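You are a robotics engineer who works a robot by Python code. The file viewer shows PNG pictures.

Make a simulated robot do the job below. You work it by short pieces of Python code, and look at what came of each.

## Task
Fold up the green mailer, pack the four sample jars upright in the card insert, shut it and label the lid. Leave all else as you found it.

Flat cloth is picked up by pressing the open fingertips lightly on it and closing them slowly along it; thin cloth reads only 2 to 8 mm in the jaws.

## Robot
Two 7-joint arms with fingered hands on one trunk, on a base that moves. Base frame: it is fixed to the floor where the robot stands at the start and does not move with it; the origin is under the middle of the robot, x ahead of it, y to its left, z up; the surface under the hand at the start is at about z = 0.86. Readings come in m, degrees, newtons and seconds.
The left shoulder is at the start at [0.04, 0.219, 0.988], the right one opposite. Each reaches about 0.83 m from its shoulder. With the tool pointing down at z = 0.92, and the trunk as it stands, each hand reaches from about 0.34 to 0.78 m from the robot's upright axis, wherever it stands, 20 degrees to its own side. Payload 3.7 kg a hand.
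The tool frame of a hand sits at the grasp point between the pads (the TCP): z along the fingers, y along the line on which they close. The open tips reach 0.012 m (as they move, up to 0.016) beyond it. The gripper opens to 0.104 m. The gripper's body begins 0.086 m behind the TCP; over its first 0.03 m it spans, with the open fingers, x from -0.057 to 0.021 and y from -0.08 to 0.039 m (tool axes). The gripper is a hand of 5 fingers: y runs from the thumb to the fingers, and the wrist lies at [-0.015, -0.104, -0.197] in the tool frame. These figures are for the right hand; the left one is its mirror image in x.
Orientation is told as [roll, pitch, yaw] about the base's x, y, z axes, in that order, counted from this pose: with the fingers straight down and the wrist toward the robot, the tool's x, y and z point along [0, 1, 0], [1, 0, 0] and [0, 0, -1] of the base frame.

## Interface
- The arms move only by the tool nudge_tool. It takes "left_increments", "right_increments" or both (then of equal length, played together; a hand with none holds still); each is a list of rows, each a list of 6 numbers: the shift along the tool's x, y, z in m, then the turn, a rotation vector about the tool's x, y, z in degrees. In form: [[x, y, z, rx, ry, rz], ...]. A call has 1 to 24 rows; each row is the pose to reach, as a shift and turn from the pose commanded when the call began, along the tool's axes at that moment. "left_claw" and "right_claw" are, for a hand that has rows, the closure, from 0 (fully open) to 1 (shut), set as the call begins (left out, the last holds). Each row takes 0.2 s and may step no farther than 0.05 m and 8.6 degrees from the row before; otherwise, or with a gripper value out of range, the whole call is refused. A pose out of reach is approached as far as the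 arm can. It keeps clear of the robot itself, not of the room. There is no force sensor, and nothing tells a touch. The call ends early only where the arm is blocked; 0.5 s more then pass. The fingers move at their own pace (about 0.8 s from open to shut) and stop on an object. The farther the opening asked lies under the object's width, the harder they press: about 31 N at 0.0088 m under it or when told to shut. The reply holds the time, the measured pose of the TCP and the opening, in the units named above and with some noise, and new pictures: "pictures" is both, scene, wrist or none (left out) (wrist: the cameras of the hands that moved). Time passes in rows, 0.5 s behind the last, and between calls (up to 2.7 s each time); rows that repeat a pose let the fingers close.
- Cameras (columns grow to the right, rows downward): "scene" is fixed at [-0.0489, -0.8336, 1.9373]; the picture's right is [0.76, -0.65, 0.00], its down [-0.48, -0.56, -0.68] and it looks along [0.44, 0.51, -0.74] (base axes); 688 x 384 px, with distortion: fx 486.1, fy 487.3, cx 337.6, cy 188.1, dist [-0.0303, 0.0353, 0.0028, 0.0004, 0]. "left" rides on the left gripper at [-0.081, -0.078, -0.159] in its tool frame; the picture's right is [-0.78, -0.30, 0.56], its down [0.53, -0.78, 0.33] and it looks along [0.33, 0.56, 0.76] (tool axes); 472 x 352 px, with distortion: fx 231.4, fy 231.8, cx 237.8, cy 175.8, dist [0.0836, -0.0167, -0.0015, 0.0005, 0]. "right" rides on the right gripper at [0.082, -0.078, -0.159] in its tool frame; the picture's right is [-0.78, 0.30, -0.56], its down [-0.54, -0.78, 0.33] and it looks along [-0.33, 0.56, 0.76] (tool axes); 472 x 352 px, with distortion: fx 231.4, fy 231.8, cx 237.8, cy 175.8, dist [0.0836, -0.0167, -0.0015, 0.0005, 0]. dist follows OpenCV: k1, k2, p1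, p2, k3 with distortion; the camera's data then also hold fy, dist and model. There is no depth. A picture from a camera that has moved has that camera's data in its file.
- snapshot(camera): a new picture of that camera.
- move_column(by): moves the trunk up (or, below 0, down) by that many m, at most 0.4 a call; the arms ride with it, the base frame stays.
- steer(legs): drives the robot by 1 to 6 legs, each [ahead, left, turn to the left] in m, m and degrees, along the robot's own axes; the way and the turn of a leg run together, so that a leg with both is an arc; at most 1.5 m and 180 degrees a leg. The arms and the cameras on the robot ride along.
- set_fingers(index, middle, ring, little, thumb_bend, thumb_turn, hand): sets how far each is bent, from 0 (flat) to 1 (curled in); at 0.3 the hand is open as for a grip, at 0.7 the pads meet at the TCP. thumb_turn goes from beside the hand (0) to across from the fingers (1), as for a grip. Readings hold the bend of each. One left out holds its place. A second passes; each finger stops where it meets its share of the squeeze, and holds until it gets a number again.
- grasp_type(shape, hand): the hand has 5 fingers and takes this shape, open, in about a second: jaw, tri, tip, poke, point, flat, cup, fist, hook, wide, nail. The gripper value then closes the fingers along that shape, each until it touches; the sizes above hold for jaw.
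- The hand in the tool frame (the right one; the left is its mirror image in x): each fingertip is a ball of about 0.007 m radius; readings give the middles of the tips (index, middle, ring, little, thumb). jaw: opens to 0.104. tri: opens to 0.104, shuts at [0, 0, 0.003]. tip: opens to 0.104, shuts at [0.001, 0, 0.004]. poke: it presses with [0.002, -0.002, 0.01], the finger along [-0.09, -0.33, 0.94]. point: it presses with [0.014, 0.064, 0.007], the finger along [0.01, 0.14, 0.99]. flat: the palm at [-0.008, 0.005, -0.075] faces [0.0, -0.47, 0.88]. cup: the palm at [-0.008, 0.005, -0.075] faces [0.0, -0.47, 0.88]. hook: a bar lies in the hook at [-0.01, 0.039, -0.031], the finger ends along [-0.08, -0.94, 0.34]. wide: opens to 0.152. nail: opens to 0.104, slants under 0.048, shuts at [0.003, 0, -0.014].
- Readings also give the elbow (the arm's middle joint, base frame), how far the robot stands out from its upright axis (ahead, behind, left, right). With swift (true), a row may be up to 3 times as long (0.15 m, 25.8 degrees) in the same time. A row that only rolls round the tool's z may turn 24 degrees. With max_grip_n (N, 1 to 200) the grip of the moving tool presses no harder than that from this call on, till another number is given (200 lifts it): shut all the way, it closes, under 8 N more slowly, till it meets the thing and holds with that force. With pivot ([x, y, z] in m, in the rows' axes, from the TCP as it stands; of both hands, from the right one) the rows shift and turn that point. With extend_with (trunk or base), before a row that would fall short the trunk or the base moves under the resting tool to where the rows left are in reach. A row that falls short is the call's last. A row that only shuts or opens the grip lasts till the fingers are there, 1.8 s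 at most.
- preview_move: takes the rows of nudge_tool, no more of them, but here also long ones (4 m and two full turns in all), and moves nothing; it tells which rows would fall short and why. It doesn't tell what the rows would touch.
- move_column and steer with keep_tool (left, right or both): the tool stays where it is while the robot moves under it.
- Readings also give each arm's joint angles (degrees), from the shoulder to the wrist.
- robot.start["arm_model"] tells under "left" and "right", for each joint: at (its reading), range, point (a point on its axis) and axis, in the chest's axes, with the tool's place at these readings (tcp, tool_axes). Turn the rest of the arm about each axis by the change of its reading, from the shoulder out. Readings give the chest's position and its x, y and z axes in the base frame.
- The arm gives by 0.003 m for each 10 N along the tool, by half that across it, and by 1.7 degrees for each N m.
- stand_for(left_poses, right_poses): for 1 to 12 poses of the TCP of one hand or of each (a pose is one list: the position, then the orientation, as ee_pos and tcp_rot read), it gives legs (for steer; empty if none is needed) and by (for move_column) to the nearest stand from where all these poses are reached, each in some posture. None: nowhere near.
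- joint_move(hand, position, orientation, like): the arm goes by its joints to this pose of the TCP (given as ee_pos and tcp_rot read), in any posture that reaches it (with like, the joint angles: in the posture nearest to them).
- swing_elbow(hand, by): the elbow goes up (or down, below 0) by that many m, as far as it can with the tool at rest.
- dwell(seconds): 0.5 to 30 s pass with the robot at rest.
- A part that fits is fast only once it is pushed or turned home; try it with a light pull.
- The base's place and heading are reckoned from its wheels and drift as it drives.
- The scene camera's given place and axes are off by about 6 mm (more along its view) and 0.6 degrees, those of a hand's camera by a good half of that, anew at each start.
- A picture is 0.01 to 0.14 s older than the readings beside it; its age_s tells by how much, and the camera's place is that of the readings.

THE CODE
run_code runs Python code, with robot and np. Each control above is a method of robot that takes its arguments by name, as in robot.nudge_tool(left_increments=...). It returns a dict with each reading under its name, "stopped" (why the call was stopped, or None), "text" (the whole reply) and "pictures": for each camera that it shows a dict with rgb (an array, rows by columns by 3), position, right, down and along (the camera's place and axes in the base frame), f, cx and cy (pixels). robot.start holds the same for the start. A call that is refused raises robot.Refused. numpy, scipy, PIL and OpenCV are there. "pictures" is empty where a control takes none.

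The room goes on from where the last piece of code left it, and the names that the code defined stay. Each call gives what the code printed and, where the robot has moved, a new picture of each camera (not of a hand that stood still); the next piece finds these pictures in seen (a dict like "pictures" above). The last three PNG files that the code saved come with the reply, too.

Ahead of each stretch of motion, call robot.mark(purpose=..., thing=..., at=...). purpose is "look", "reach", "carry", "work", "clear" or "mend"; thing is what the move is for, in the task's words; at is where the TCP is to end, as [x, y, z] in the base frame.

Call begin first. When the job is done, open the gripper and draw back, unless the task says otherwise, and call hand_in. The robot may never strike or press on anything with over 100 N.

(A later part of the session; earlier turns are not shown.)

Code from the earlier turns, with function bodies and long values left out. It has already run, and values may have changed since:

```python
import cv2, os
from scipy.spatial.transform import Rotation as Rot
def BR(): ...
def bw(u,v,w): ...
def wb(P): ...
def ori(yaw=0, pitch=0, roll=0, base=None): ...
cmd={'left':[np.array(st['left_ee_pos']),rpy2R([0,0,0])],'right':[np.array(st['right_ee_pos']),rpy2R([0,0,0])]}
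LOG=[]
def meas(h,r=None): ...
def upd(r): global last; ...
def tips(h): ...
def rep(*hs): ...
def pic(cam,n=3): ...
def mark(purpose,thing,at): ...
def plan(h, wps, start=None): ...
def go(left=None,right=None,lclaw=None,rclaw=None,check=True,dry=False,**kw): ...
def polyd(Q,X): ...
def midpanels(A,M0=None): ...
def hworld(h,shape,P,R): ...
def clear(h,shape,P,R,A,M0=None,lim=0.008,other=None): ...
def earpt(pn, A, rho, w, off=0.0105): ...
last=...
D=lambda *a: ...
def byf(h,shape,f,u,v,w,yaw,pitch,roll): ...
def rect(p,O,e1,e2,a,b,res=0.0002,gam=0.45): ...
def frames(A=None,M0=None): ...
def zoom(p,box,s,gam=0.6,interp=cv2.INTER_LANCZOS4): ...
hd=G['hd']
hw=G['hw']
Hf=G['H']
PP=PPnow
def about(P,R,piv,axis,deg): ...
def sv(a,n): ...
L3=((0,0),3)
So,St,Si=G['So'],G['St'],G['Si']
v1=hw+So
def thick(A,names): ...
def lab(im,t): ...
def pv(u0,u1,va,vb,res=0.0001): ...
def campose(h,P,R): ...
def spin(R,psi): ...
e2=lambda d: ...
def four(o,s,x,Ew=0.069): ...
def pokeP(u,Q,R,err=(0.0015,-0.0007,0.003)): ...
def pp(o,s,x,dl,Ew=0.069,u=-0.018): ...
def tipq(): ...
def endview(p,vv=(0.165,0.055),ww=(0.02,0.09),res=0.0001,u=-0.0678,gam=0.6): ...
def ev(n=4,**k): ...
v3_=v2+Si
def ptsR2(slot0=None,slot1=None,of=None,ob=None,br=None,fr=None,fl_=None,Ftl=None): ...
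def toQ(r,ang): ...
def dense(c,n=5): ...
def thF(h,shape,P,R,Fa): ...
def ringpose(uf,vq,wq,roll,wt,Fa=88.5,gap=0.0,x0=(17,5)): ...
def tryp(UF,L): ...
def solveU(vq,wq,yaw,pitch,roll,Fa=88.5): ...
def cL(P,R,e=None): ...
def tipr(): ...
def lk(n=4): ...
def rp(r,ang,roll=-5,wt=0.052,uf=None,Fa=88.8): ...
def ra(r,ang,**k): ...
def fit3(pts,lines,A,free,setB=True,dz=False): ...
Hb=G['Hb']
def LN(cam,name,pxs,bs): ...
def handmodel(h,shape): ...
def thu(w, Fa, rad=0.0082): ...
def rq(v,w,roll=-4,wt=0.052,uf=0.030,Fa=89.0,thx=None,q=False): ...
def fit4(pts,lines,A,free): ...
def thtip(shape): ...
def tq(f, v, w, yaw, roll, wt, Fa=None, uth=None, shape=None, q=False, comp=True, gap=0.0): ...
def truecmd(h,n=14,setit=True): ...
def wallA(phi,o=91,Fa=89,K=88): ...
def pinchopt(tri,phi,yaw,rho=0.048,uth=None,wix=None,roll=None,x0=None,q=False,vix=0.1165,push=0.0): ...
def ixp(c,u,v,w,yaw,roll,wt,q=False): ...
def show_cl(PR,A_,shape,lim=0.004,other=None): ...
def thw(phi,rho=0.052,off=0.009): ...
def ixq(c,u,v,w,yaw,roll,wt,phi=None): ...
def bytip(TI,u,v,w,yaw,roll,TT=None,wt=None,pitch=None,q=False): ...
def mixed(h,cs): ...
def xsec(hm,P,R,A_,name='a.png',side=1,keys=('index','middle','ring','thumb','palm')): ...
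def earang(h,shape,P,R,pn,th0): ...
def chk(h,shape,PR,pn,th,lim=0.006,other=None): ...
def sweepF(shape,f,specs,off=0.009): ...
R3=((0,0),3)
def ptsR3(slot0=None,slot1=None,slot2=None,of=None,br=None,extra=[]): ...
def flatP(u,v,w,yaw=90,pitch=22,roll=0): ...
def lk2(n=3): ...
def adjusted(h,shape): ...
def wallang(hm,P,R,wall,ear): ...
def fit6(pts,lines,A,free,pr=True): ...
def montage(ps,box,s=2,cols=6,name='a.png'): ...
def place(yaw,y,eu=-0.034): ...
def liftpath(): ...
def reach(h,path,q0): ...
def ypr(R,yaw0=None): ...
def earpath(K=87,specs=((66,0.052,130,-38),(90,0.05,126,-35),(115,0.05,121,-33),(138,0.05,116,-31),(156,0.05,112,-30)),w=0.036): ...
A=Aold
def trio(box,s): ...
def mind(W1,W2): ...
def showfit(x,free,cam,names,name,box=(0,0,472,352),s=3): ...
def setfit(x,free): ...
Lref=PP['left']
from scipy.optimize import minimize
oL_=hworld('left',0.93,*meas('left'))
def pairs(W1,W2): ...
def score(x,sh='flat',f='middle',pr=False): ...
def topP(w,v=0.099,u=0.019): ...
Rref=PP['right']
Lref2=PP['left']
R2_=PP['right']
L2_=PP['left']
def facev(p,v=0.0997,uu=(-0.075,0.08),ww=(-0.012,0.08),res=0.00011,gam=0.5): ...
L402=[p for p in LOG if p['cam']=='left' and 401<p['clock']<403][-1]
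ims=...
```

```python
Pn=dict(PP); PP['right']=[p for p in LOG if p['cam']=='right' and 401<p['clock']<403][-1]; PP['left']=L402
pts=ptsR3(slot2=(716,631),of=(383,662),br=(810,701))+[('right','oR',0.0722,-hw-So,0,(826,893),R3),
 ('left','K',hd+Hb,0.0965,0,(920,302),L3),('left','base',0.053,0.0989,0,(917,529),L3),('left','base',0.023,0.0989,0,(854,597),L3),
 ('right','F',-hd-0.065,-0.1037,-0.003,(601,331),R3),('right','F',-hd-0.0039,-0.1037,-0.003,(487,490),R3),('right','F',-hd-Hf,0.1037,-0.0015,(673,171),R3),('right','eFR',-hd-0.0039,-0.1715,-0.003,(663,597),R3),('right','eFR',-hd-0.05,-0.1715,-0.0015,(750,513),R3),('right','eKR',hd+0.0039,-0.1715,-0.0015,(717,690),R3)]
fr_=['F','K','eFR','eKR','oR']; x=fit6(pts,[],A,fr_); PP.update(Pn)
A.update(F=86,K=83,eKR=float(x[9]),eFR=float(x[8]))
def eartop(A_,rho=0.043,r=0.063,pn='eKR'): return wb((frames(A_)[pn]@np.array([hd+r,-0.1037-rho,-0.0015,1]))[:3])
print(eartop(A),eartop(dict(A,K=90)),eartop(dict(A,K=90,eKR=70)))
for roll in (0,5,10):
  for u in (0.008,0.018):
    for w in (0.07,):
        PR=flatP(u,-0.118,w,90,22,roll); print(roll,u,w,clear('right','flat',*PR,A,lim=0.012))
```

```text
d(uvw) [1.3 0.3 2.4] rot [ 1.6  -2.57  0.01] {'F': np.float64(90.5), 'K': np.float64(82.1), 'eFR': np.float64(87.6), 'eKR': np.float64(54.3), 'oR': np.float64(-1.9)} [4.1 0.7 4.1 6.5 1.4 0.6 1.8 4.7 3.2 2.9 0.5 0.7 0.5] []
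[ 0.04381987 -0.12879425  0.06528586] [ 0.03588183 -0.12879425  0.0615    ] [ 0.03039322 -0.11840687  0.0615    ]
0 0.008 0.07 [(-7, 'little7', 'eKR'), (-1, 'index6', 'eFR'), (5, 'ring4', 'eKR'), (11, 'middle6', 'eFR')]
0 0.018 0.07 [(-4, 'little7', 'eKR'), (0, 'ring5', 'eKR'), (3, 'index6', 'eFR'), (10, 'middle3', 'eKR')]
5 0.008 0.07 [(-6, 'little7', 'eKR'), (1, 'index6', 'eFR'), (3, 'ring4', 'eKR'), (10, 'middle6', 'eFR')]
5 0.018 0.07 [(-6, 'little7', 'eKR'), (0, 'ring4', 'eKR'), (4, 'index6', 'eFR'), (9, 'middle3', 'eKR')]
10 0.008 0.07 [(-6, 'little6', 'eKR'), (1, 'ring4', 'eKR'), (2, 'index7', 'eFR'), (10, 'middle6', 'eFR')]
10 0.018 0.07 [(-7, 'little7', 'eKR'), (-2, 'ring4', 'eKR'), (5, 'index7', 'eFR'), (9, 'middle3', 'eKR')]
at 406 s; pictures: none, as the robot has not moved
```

```python
A.update(F=87,K=83,eKR=54,eFR=87)
def earP(u,v,w,beta=11):
    R=Rot.from_rotvec(BR()[:,1]*beta,degrees=True).as_matrix()@ori(90,22,0); t=handmodel('right','flat')['little'][5,:3]
    return bw(u,v,w)-R@t,R
for w in (0.085,0.075,0.073,0.058): print(w,clear('right','flat',*earP(0.046 if w>0.06 else 0.038,-0.127 if w>0.06 else -0.121,w),dict(A,K=83 if w>0.06 else 90,eKR=54 if w>0.06 else 60),lim=0.012))
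E0=earP(0.046,-0.127,0.088); E1=earP(0.046,-0.127,0.071); E2=earP(0.038,-0.121,0.057)
Pm=byf('right','flat','middle',0.008,0.03,0.1,98,10,-9)
pth=[(*topP(0.083,v=0.09),1),(*Pm,2),(*E0,4),(*E1,1),(*E2,3)]
for P,R in plan('right',pth)[:8]: print(pairs(hworld('right','flat',P,R),oL_)[0],clear('right','flat',P,R,A,lim=0.008)[:3])
print(reach('right',[E0,E2],last['right_joint angles']))
```

```text
0.085 [(8, 'little6', 'eKR')]
0.075 [(0, 'little5', 'eKR'), (12, 'index6', 'eFR')]
0.073 [(-2, 'little5', 'eKR'), (10, 'index6', 'eFR'), (11, 'ring3', 'eKR')]
0.058 [(-8, 'little5', 'eKR'), (-5, 'index5', 'eFR'), (1, 'ring3', 'eKR'), (4, 'middle4', 'eFR'), (8, 'thumb15', 'eFR')]
(12.6, 'palm3', 'cam0') []
(16.8, 'palm1', 'cam0') []
(24.4, 'palm0', 'cam0') []
(45.6, 'palm0', 'cam0') []
(59.6, 'index4', 'cam0') []
(73.7, 'index6', 'cam0') []
(87.5, 'index7', 'cam0') []
(102.8, 'index7', 'cam0') [(-4, 'little5', 'eKR')]
('40 40', array([ 38,  50, -43, 103,  95, -49, -28]))
at 406 s; pictures: none, as the robot has not moved
```

```python
E0=earP(0.046,-0.127,0.088,15); E1=earP(0.046,-0.127,0.071,15); E2=earP(0.038,-0.121,0.057,15)
print(clear('right','flat',*E2,dict(A,K=90,eKR=60),lim=0.01))
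Pl,Rl=cmd['left']
mark('mend','back wall of the mailer, pressed upright by its ear',E2[0])
go(right=[(*topP(0.083,v=0.09),1),(*Pm,2),(*E0,4),(*E1,1),(*E2,3)],left=[(Pl+[0,0,0.005],Rl,3),(Pl+[0,0,0.005],Rl,8)],lclaw=1.0,max_grip_n=8)
print(np.round([wb(t) for t in tips('right')],4)); lk2(2)
```

```text
[(-8, 'little5', 'eKR'), (-2, 'index5', 'eFR'), (1, 'ring3', 'eKR'), (6, 'middle4', 'eFR')]
left tcp [0.5421 0.0893 0.8918] box [-0.0143  0.104   0.0307] err mm [1.6 0.5 4.6] deg [ 0.  -0.4  0. ] gap 0.0083 bend [0.65, 0.71, 0.71, 0.71, 0.66, 1.0] q [ 70  23 -73  92  21 -94  96]
right tcp [ 0.3628 -0.1047  0.868 ] box [-0.0313 -0.1596  0.0069] err mm [-0.6  1.1  4.7] deg [ 1.4 -1.3  0.1] gap 0.0959 bend [0.0, 0.0, 0.0, 0.0, 0.7, 0.0] q [ 49  55 -58 103 107 -41 -31]
[[-0.0297 -0.0815  0.0695]
 [-0.007  -0.0705  0.0621]
 [ 0.0142 -0.0791  0.0587]
 [ 0.0369 -0.1023  0.0625]
 [-0.0565 -0.1267  0.0805]]
at 409 s; pictures: scene, right, a.png, b.png, c.png
```

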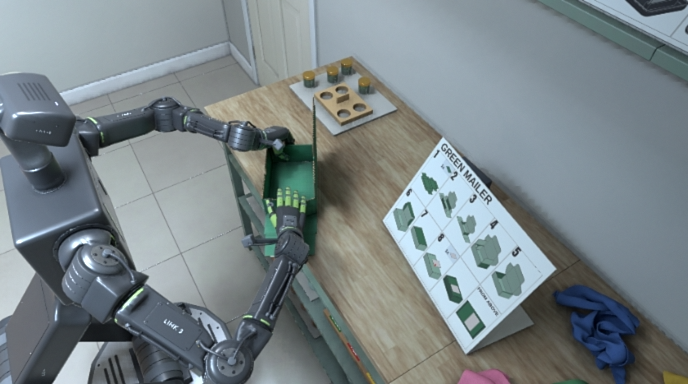

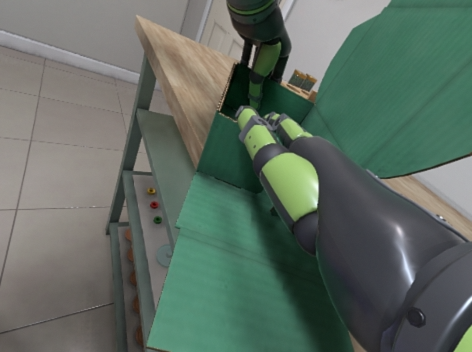

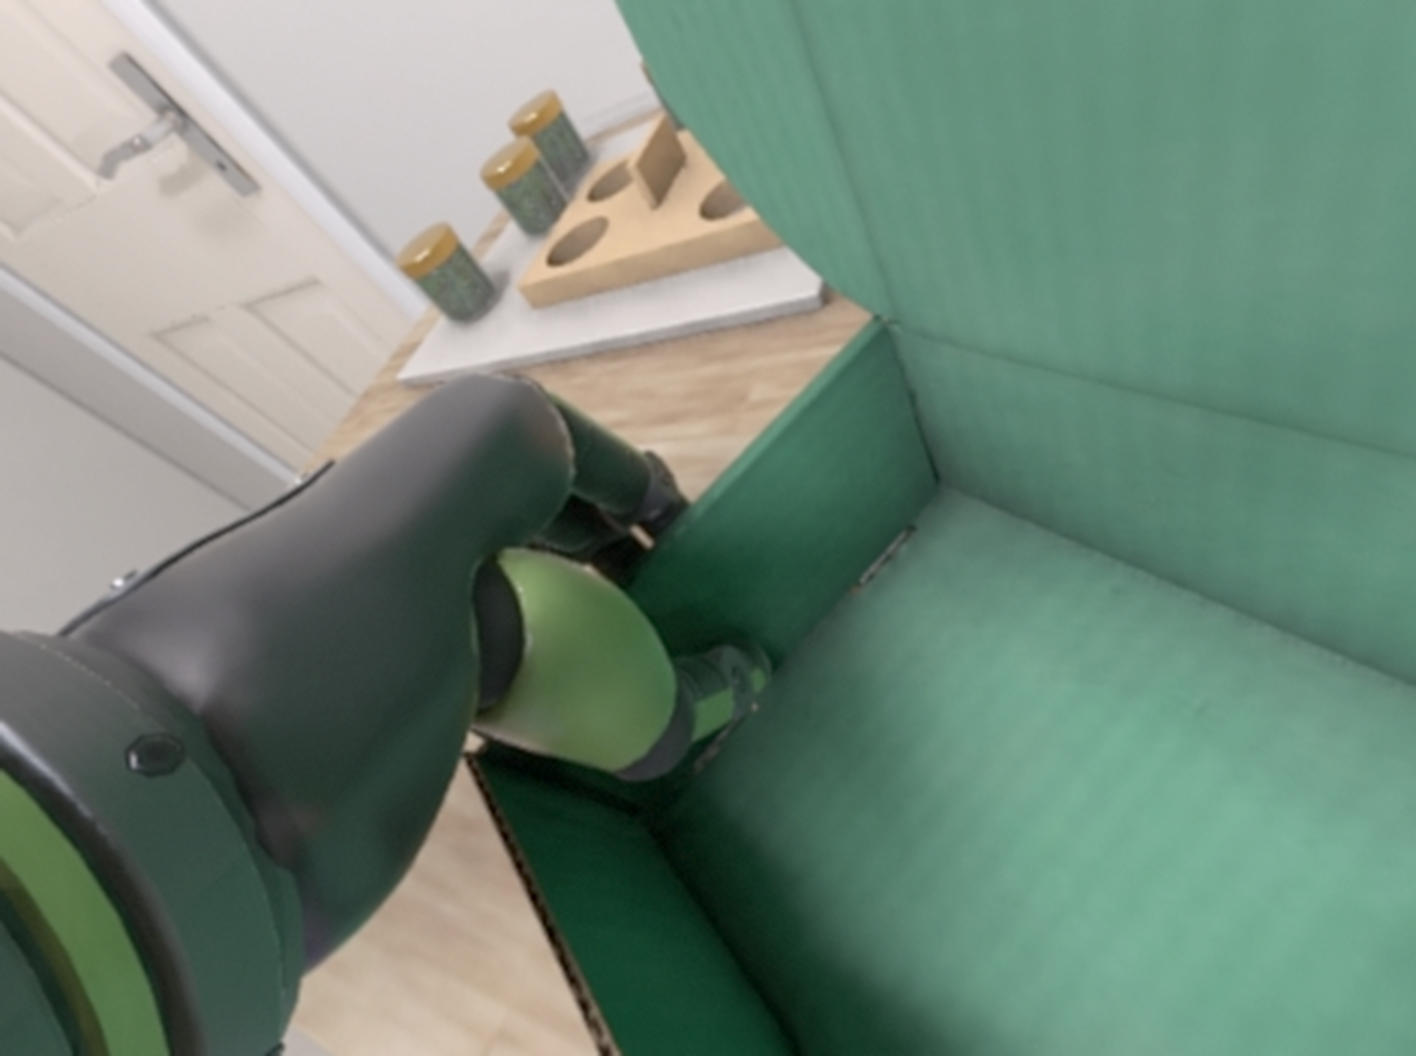

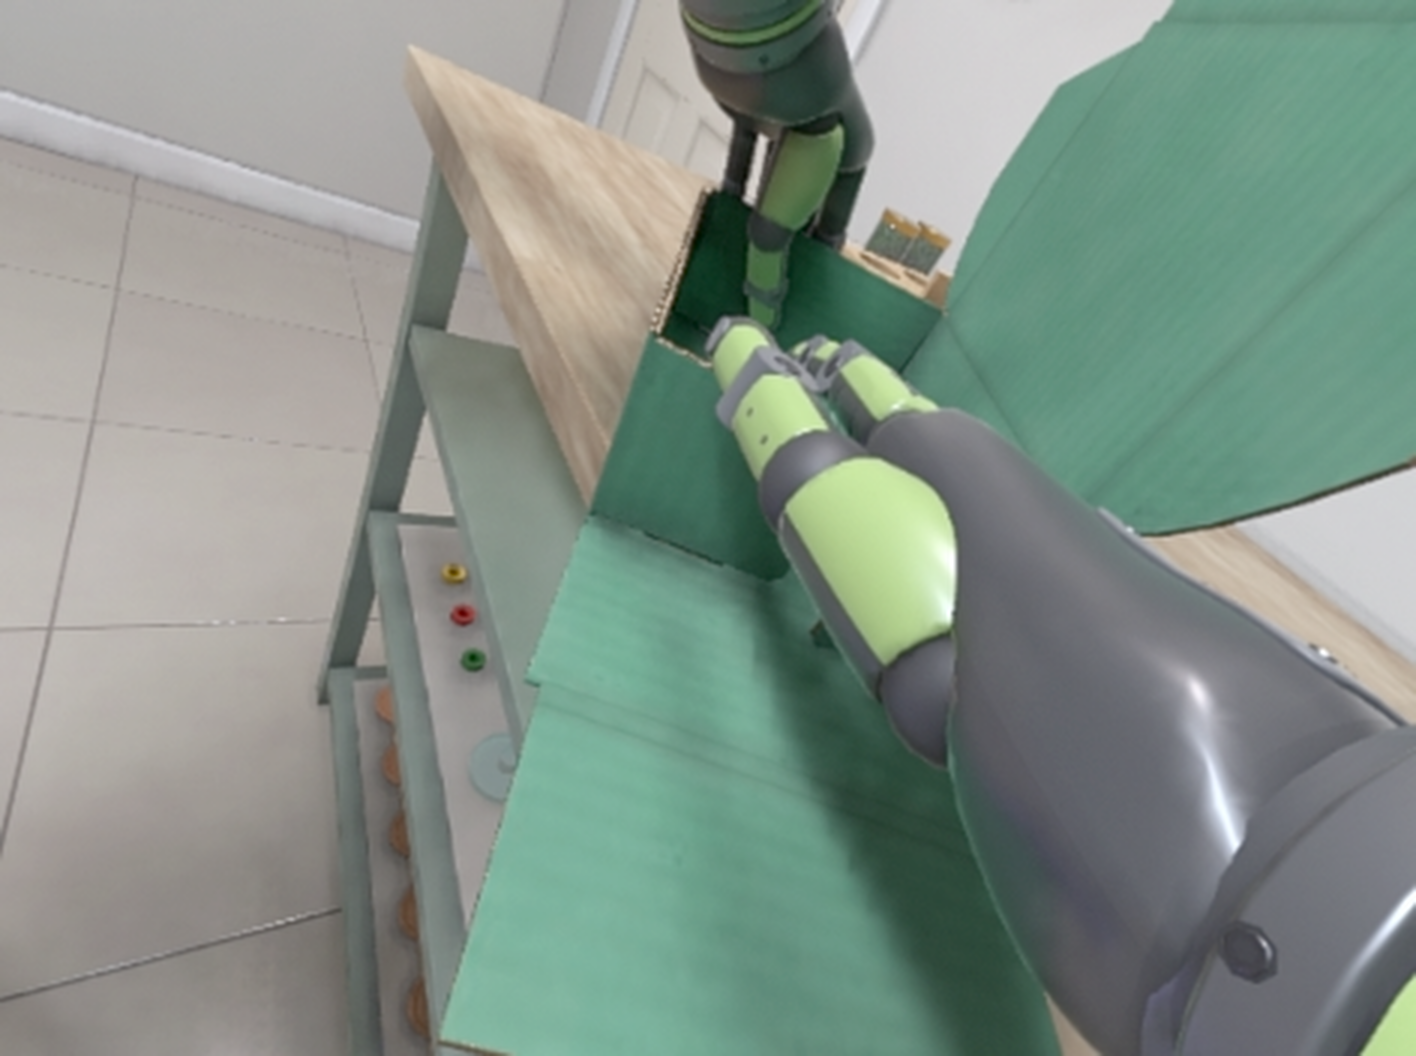

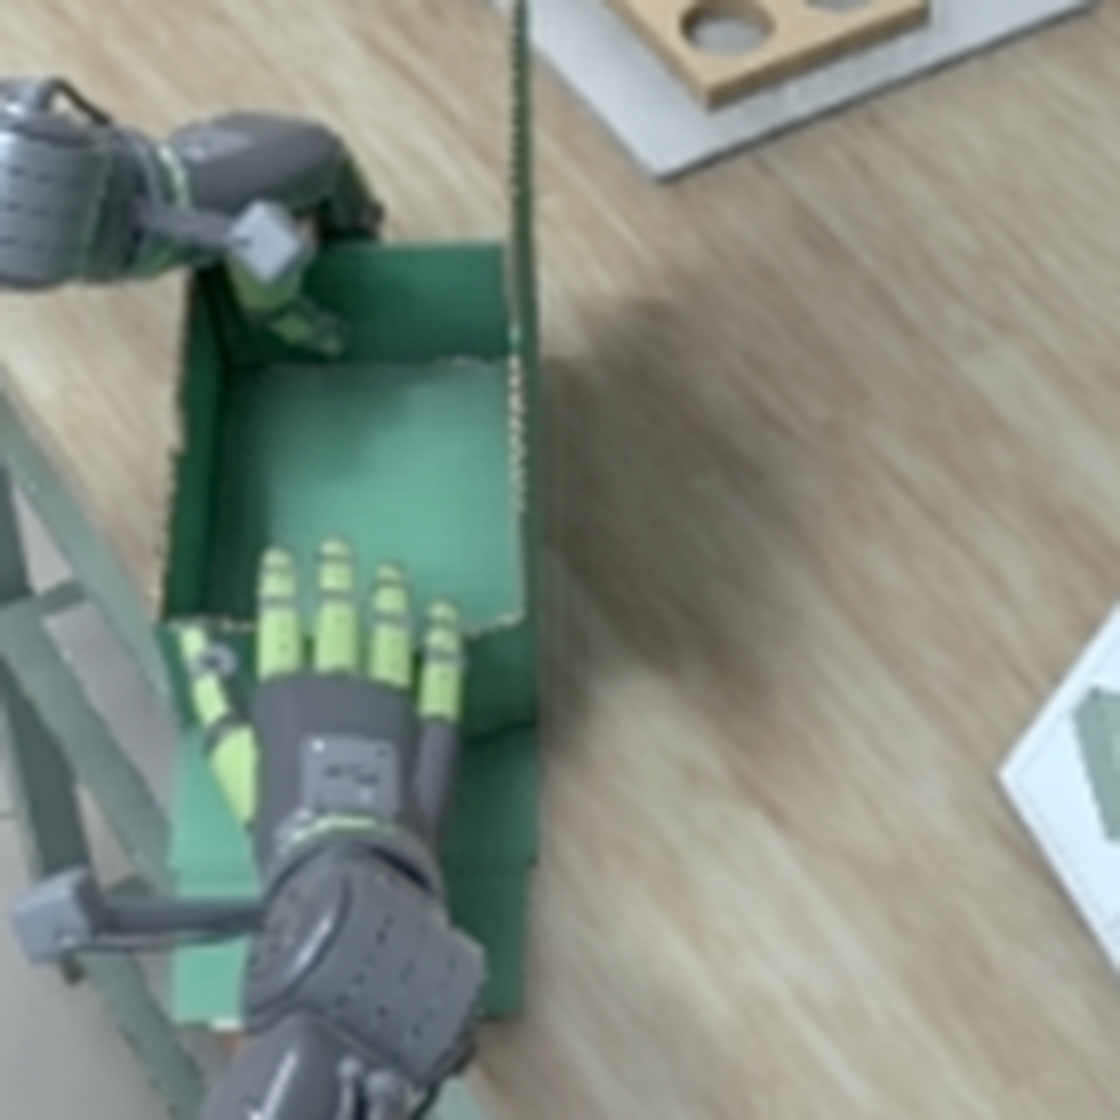

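```python
PP['left']=pic('left',8); PP['right']=pic('right',4)
pts=[('left','K',hd+Hb,0.0965,0,(897,323),L3),('left','base',0.053,0.0989,0,(916,528),L3),('left','base',0.023,0.0989,0,(854,595),L3),('left','base',-0.023,0.0989,0,(757,707),L3),('left','F',-hd-Hf,0.1037,-0.0015,(470,757),L3),('left','sL',0.0678,v1,-0.003,(874,316),L3)]
lines=[LN('left','Kbot',[(1050,528),(1200,596),(1400,685)],L3),LN('left','Ktop',[(1000,352),(1200,402),(1400,453)],L3),LN('left','Fbot_in',[(690,875),(745,965),(795,1045)],L3),LN('left','Ftop',[(510,840),(560,945),(607,1045)],L3)]
x=fit6(pts,lines,A,['F','K'])
pts2=ptsR3(of=(526,680))+[('right','F',-hd-0.065,-0.1037,-0.003,(653,336),R3),('right','F',-hd-0.0039,-0.1037,-0.003,(591,515),R3),('right','F',-hd-Hf,0.1037,-0.0015,(707,192),R3),('right','iR',-0.0652,-v3_,0,(441,1042),R3)]
x=fit6(pts+pts2,lines,A,['F','K','oR'])
sv(zoom(PP['right'],(190,40,270,140),10,0.5),'a.png')
sv(np.vstack([facev(p,ww=(-0.012,0.01),gam=0.4) for p in (Lref,L402,PP['left'])]+[facev(p,ww=(0.058,0.078),gam=0.5) for p in (Lref,PP['left'])]),'b.png')
```

```text
d(uvw) [-2.  -1.2  1.9] rot [ 0.72 -0.77 -0.51] {'F': np.float64(86.0), 'K': np.float64(90.0)} [1.9 2.  1.  0.9 0.2 3.6] [ 0.3 -0.2 -0.5 -0.   0.2 -0.1  2.   0.6 -0.2 -0.  -0.1 -0.1]
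d(uvw) [-1.3 -1.2  1.6] rot [ 0.95 -0.23 -0.01] {'F': np.float64(85.8), 'K': np.float64(90.3), 'oR': np.float64(0.6)} [2.1 1.7 0.8 0.9 0.5 3.3 1.5 1.9 3.1 3.  0.5] [ 0.5 -0.2 -0.8  0.2  0.2 -0.3  2.1  0.4 -0.6 -0.1 -0.6 -0.9]
at 409 s; pictures: a.png, b.png
```

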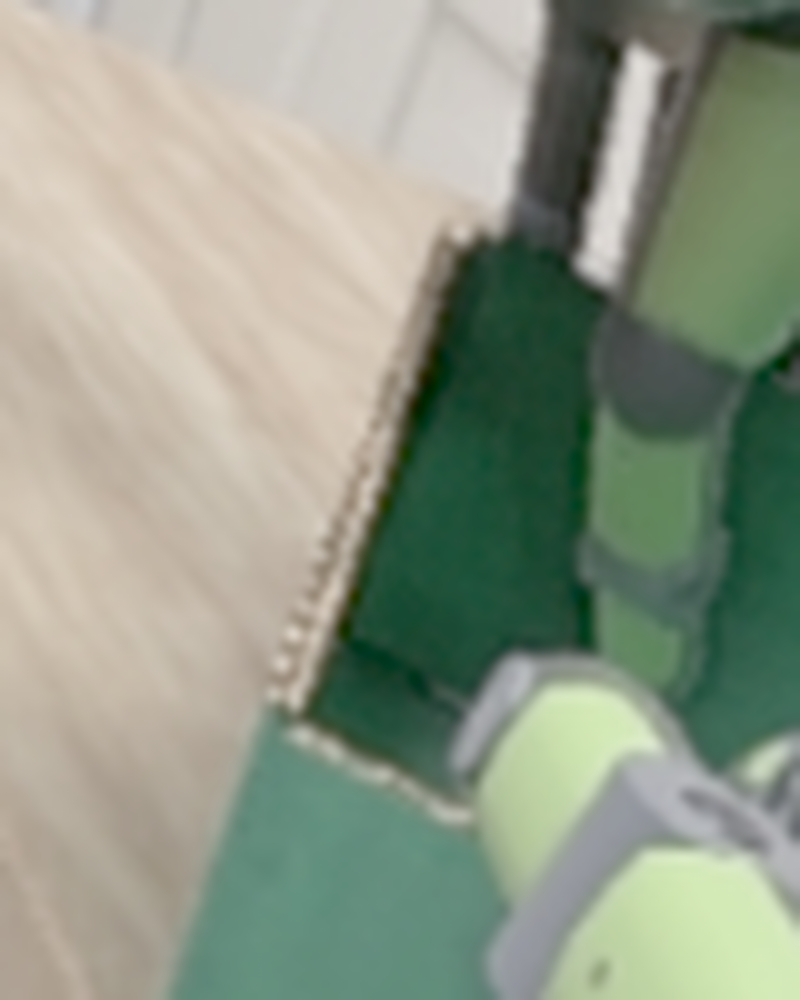

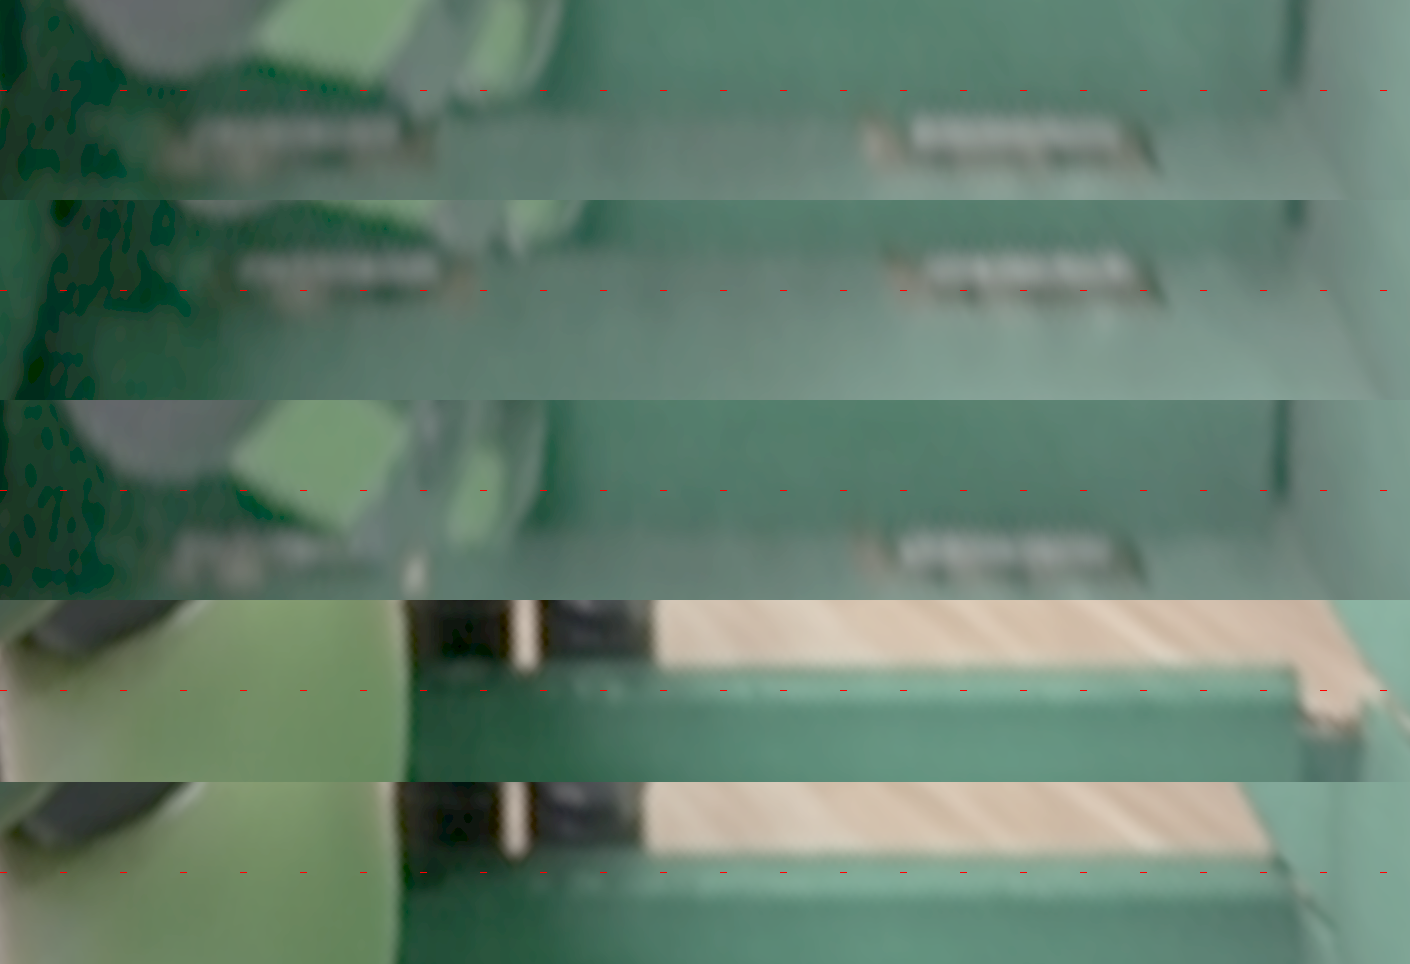

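```python
E3=earP(0.0415,-0.121,0.058,3)
print(clear('right','flat',*E3,dict(A,K=90,F=90,eKR=62),lim=0.006))
mark('work','front wall of the mailer, pressed upright by its ear',E3[0])
go(right=[(*E3,3)])
print(np.round([wb(t) for t in tips('right')],4)); Lp=PP['left']; lk2(2)
sv(np.hstack([zoom(Lp,(140,80,340,352),4,0.55),zoom(PP['left'],(140,80,340,352),4,0.55)]),'a.png')
```

```text
[(-8, 'little5', 'eKR'), (-6, 'index5', 'eFR'), (-3, 'ring3', 'eKR'), (2, 'middle4', 'eFR')]
right tcp [ 0.3774 -0.1171  0.854 ] box [-0.0122 -0.16   -0.0071] err mm [2.2 0.7 2.8] deg [ 0.8 -0.1 -0.2] gap 0.0002 bend [0.0, 0.0, 0.0, 0.11, 0.7, 0.0] q [ 49  56 -60 105  97 -36 -32]
[[-0.019  -0.0789  0.0582]
 [ 0.0022 -0.0705  0.0509]
 [ 0.0235 -0.0794  0.0517]
 [ 0.05   -0.1089  0.0429]
 [-0.0505 -0.1262  0.0602]]
at 410 s; pictures: scene, right, b.png, c.png, a.png
```

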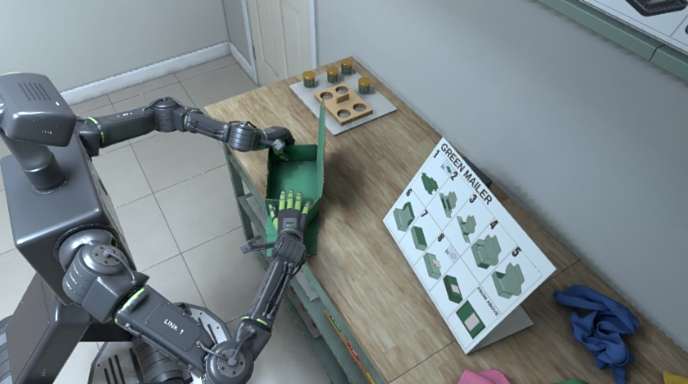

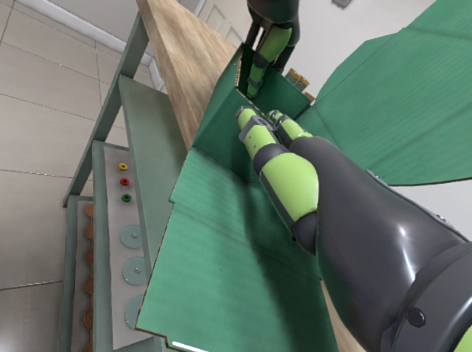

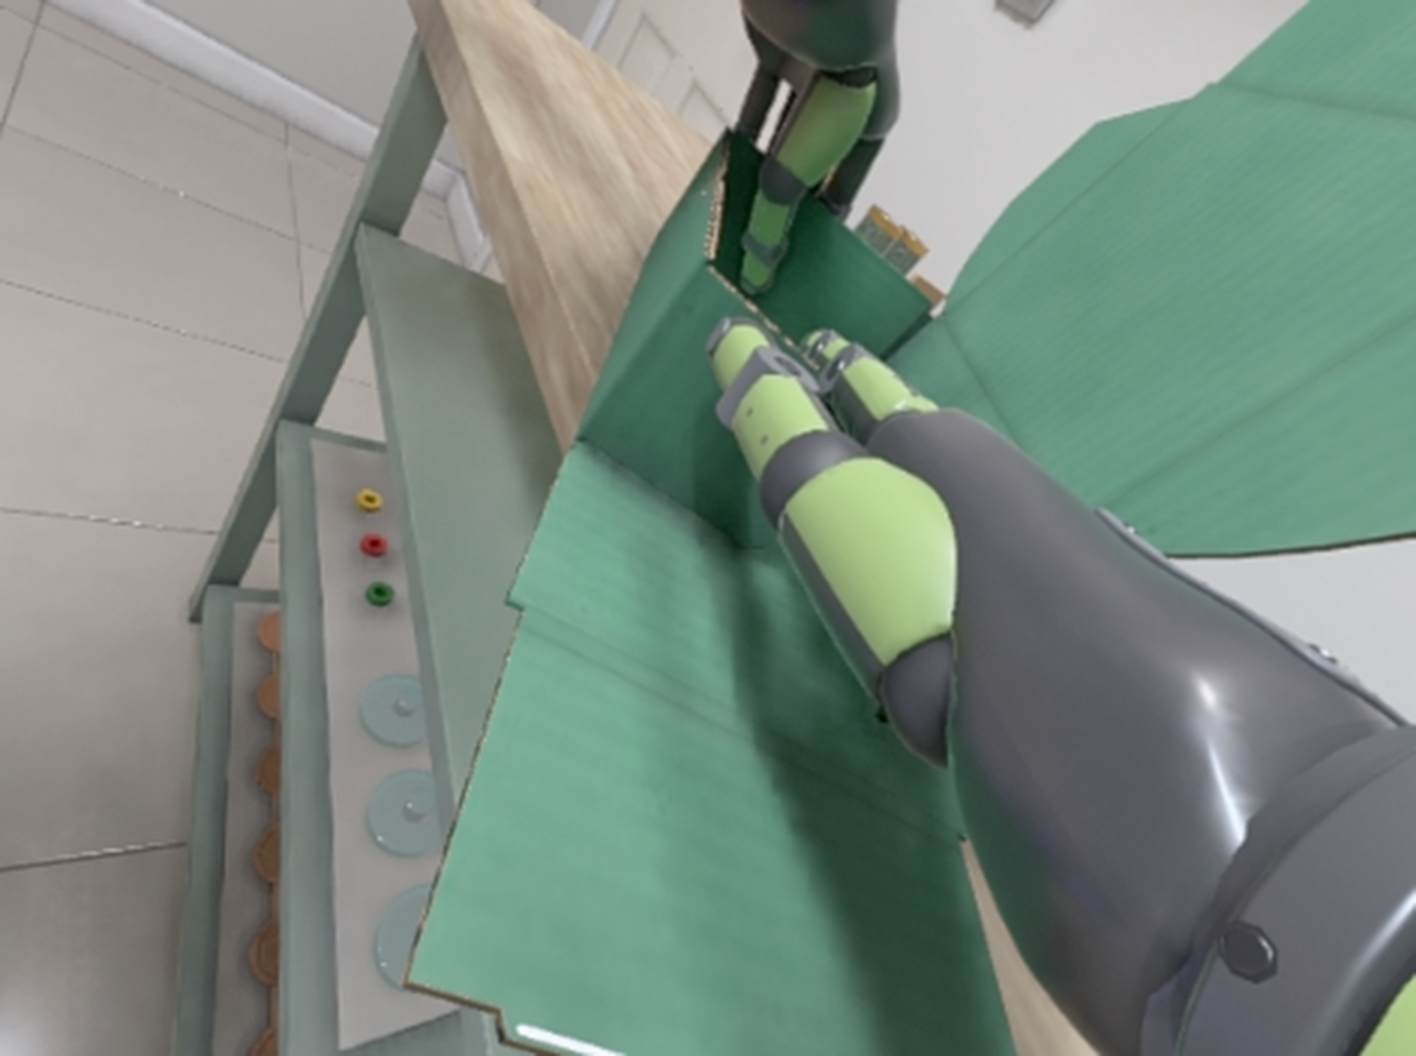

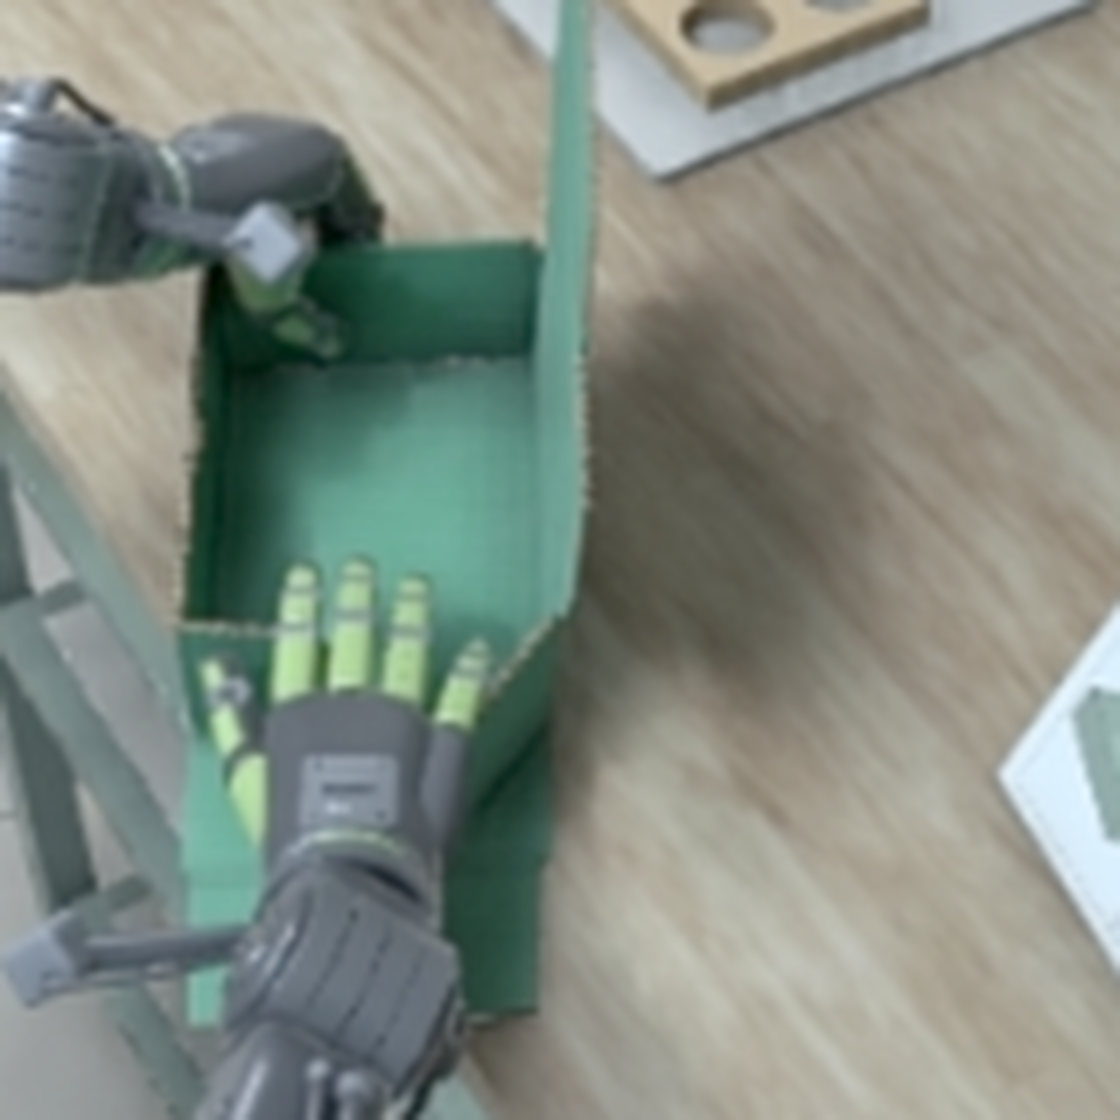

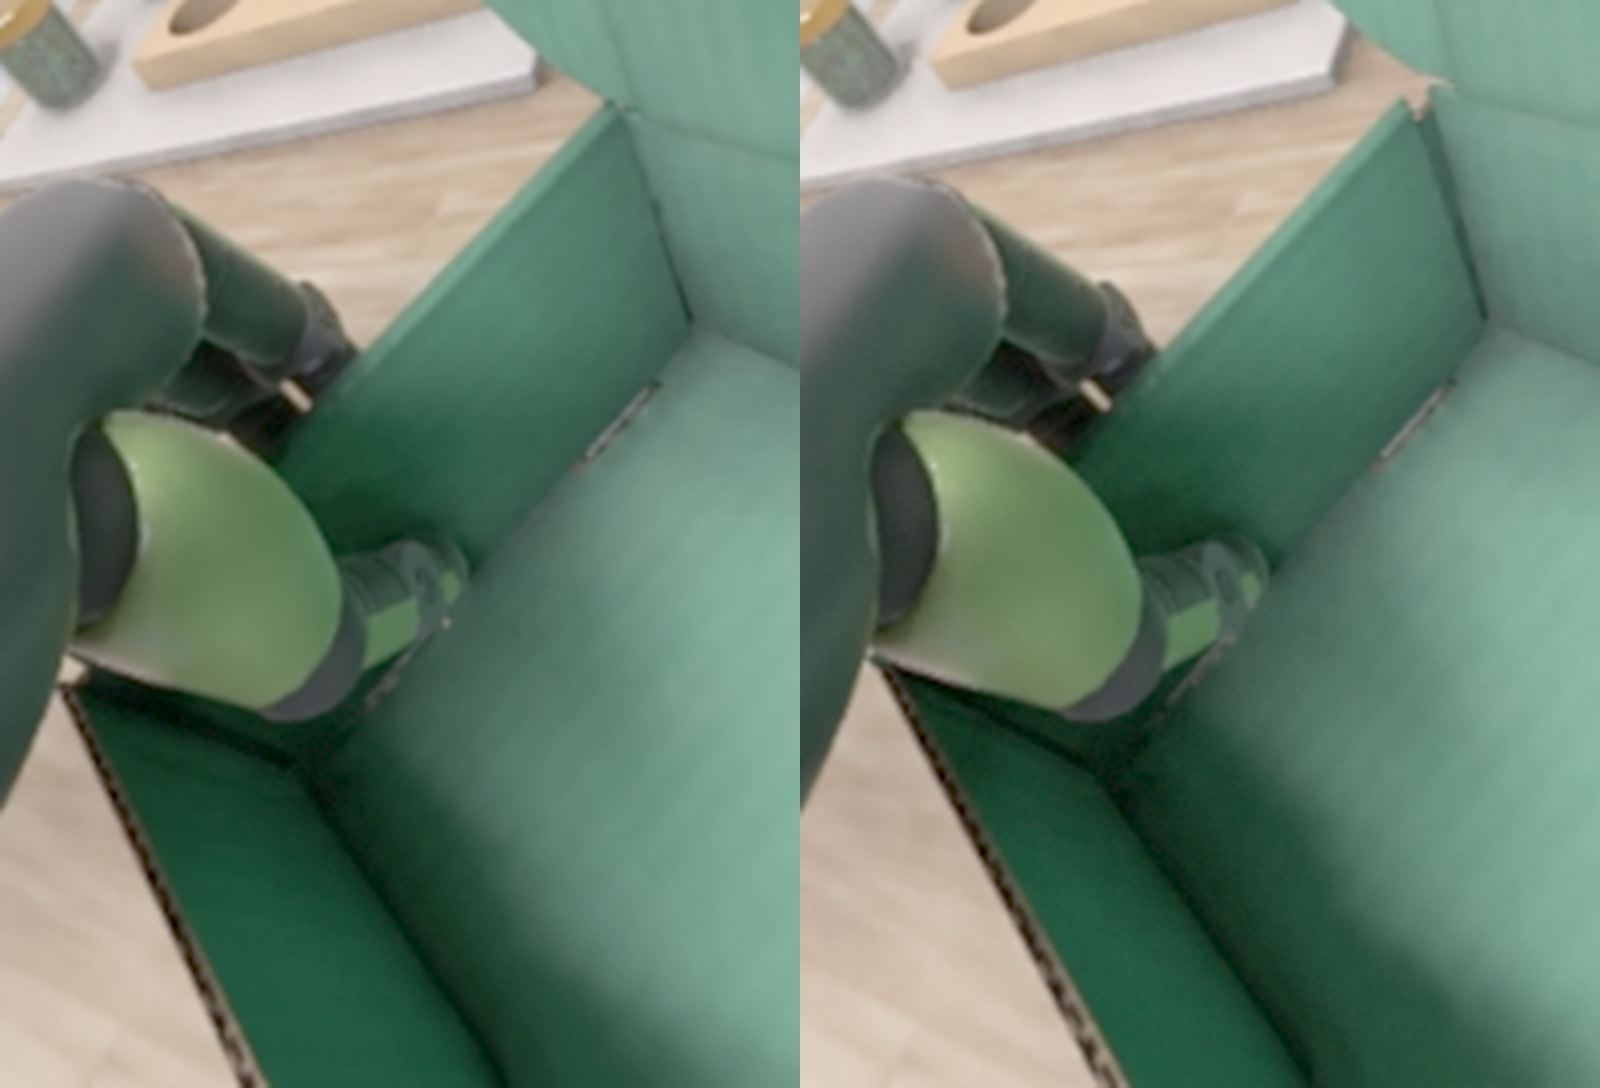

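```python
pts=ptsR3(of=(506,599))+[('right','oR',0.0722,-hw-So,0,(964,838),R3),('right','iR',-0.0652,-v3_,0,(408,984),R3),('right','F',-hd-0.065,-0.1037,-0.003,(707,263),R3),('right','F',-hd-0.0039,-0.1037,-0.003,(578,440),R3),('right','F',-hd-Hf,0.1037,-0.0015,(727,131),R3),('right','eFR',-hd-0.0039,-0.1715,-0.003,(746,548),R3),('right','eKR',hd+0.0039,-0.1715,-0.0015,(879,716),R3)]
Z4=((140,80),4)
pts+=[('left','K',hd+Hb,0.0965,0,(1453-800,88),Z4),('left','base',0.053,0.0989,0,(1457-800,382),Z4),('left','base',0.023,0.0989,0,(1378-800,468),Z4),('left','sL',0.0678,v1,-0.003,(1403-800,98),Z4),('left','F',-hd-Hf,0.1037,-0.0015,(881-800,665),Z4)]
lines=[LN('left','Fbot_in',[(1140-800,820),(1230-800,955),(1310-800,1070)],Z4),LN('left','Ftop',[(930-800,765),(1000-800,910),(1070-800,1065)],Z4)]
A.update(eKR=35,F=90,K=84)
fr_=['F','K','eFR','eKR','oR']; x=fit6(pts,lines,A,fr_); setfit(x,fr_[:4])
oL_=hworld('left',0.93,*meas('left')); pn87=midpanels(dict(A,K=89,eKR=88))
def score2(x,sh,f,pr=False):
    u,yaw,pitch,roll=x; P,R=byf('right',sh,f,u/1000,0.0985,0.0745,yaw,pitch,roll); W=hworld('right',sh,P,R)
    p=pairs(W,oL_); d=[p[0][0]-2]; nm=[]
    for k,v in W.items():
        for n in ('K','lid','fL','fR','tuck','F','eKR','eFR','iL','sL','base'):
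            if n in('iL','sL') and k in('middle','index','ring','thumb'):
                if k==f: continue
                dd=(polyd(pn87[n],v[:,:3])-v[:,3]-0.0015).min()*1000+7
            else: dd=(polyd(pn87[n],v[:,:3])-v[:,3]-0.0015).min()*1000+(2 if n in('lid','fL','fR','tuck','K') else 0)
            d.append(dd); nm.append((round(float(dd),1),k,n))
    if pr: print(sh,f,np.round(x,1),p[:2],sorted(nm)[:4],reach('right',[(P,R)],last['right_joint angles'])[0],'finger dir',np.round(BR().T@(W[f][-1,:3]-W[f][-3,:3])/np.linalg.norm(W[f][-1,:3]-W[f][-3,:3]),2))
    d=np.array(d); return np.log(np.exp(-d/1.0).sum())
for sh,f,x0 in ((1.0,'index',[25,95,45,-15]),(1.0,'middle',[30,95,45,-10]),(0.0,'middle',[25,100,25,-15]),(0.0,'index',[20,100,25,-20])):
    x0=np.array(x0,float); s_=minimize(lambda y:score2(y,sh,f)+0.003*np.sum((y[1:]-x0[1:])**2),x0,method='Nelder-Mead',options=dict(maxfev=120,initial_simplex=np.array([x0]+[x0+5*e for e in np.eye(4)]))); score2(s_.x,sh,f,pr=True)
```

```text
d(uvw) [ 1.7 -0.4  1.1] rot [ 0.78 -0.38  0.91] {'F': np.float64(89.0), 'K': np.float64(84.6), 'eFR': np.float64(87.5), 'eKR': np.float64(34.1), 'oR': np.float64(-0.5)} [2.2 1.6 0.6 4.1 3.2 2.1 5.8 2.6 1.1 1.9 0.2 5.  2.9] [ 1.6  0.3 -0.  -0.2 -1.9 -4. ]
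B [ 0.4888 -0.0018  0.8611] -38.1
1.0 index [ 16.4  82.3  48.  -12.5] [(10.9, 'index3', 'palm1'), (12.5, 'palm0', 'palm3')] [(8.7, 'little', 'lid'), (10.5, 'middle', 'iL'), (10.5, 'middle', 'sL'), (12.0, 'thumb', 'iL')] 38 finger dir [ 0.21  0.21 -0.96]
1.0 middle [22.8 86.7 49.5  0.2] [(10.0, 'index4', 'palm1'), (11.7, 'index11', 'index3')] [(6.7, 'index', 'iL'), (6.7, 'index', 'sL'), (8.5, 'palm', 'lid'), (9.6, 'little', 'lid')] 35 finger dir [ 0.01  0.27 -0.96]
0.0 middle [10.9 89.9 26.5  0.6] [(10.5, 'index11', 'index3'), (10.5, 'index6', 'palm1')] [(7.2, 'index', 'iL'), (7.2, 'index', 'sL'), (9.7, 'wrist', 'fR'), (9.8, 'ring', 'iL')] 44 finger dir [-0.01  0.5  -0.87]
0.0 index [ 16.7 104.6  25.7 -32.7] [(16.2, 'index3', 'thumb3'), (16.7, 'wrist0', 'cam0')] [(14.2, 'middle', 'iL'), (14.2, 'middle', 'sL'), (14.6, 'little', 'lid'), (15.8, 'little', 'fL')] 47 finger dir [ 0.42  0.54 -0.73]
at 410 s; pictures: none, as the robot has not moved
```

```python
def earW(th,rho,w,yaw,pitch,roll,c=0.5,K=84.6):
    X=earpt('eKR',dict(A,K=K,eKR=th),rho,w,off=0.009); return byf('right',c,'thumb',*X,yaw,pitch,roll)
specs=[(24,0.048,0.04,114,8,-30),(48,0.048,0.04,114,8,-30),(70,0.049,0.038,116,6,-31),(92,0.05,0.036,117,3,-32),(116,0.05,0.036,116,0,-32),(138,0.05,0.036,114,0,-31),(156,0.05,0.036,112,0,-30)]
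EP=[earW(*s) for s in specs]
for s,PR in zip(specs,EP):
    chk('right',0.5,PR,'eKR',max(34,s[0]),lim=0.009,other=oL_)
for dz in (0.02,0.04): print(dz,clear('right',0.5,EP[0][0]+[0,0,dz],EP[0][1],A,lim=0.009))
print(reach('right',EP,last['right_joint angles']))
# pinch pose on the ear at 90 deg
for yaw,roll in ((112,-25),(115,-15)):
    X=earpt('eKR',dict(A,eKR=90),0.045,0.04,off=0.0); P,R=bw(*X),ori(yaw,0,roll)
    print(np.round(X,4),[clear('right',c,P,R,dict(A,eKR=90),lim=0.007) for c in (0.5,0.97)])
```

```text
th 34 -> 28.0 [(0, 'thumb12', 'eKR'), (4, 'little11', 'lid'), (9, 'little11', 'fR'), (9, 'ring11', 'K')]
  th 48 -> 23.0 [(3, 'thumb15', 'eKR')]
  th 70 -> 45.0 [(1, 'thumb12', 'eKR')]
  th 92 -> 91.0 [(0, 'thumb15', 'eKR')]
  th 116 -> 115.0 [(0, 'thumb15', 'eKR')]
  th 138 -> 137.0 [(0, 'thumb15', 'eKR')]
  th 156 -> 156.0 [(0, 'thumb15', 'eKR')]
0.02 [(7, 'little11', 'lid'), (8, 'thumb14', 'eKR')]
0.04 [(9, 'little11', 'lid')]
('45 41 40 41 44 49 51', array([ 68,  28, -65,  90,  66, -58, -39]))
[ 0.0301 -0.1046  0.04  ] [[], [(-4, 'index11', 'eKR'), (-1, 'thumb15', 'eKR'), (2, 'middle11', 'eKR')]]
[ 0.0301 -0.1046  0.04  ] [[], [(-4, 'index11', 'eKR'), (-1, 'thumb15', 'eKR'), (3, 'middle11', 'eKR'), (6, 'little11', 'K')]]
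at 410 s; pictures: none, as the robot has not moved
```

```python
specs[0]=(22,0.048,0.04,114,8,-32); EP=[earW(*s) for s in specs]
Pup=(EP[0][0]+D(-0.012,-0.004,0.062),EP[0][1])
for sh in ('flat',0.0,0.25,0.5): print(sh,clear('right',sh,*Pup,dict(A,eKR=40),lim=0.012,other=oL_))
Pl,Rl=cmd['left']; Pr,Rr=cmd['right']
mark('mend','back-right ear of the mailer',EP[0][0])
go(right=[(Pr+[0,0,0.001],Rr,1),(Pr+D(-0.002,0,0.03),Rr,1),(*Pup,5)],left=[(Pl+[0,0,-0.004],Rl,2),(Pl+[0,0,-0.004],Rl,5)],lclaw=1.0,max_grip_n=18)
upd(robot.grasp_type(shape='jaw',hand='right'))
lk2(2)
```

```text
flat []
0.0 []
0.25 []
0.5 []
left tcp [0.542  0.0887 0.8902] box [-0.0141  0.1041  0.0291] err mm [ 1.9 -0.1  7. ] deg [-0.2 -0.5  0. ] gap 0.0073 bend [0.67, 0.71, 0.71, 0.71, 0.66, 1.0] q [ 69  22 -73  92  21 -94  96]
right tcp [ 0.4381 -0.1238  0.9707] box [ 0.0354 -0.1272  0.1096] err mm [-2.5  0.6 -1.3] deg [-0.   0.1  0. ] gap 0.0961 bend [0.0, 0.0, 0.0, 0.0, 0.7, 0.0] q [ 70  49 -61 104  84 -52 -45]
at 414 s; pictures: scene, right, a.png, b.png, c.png
```

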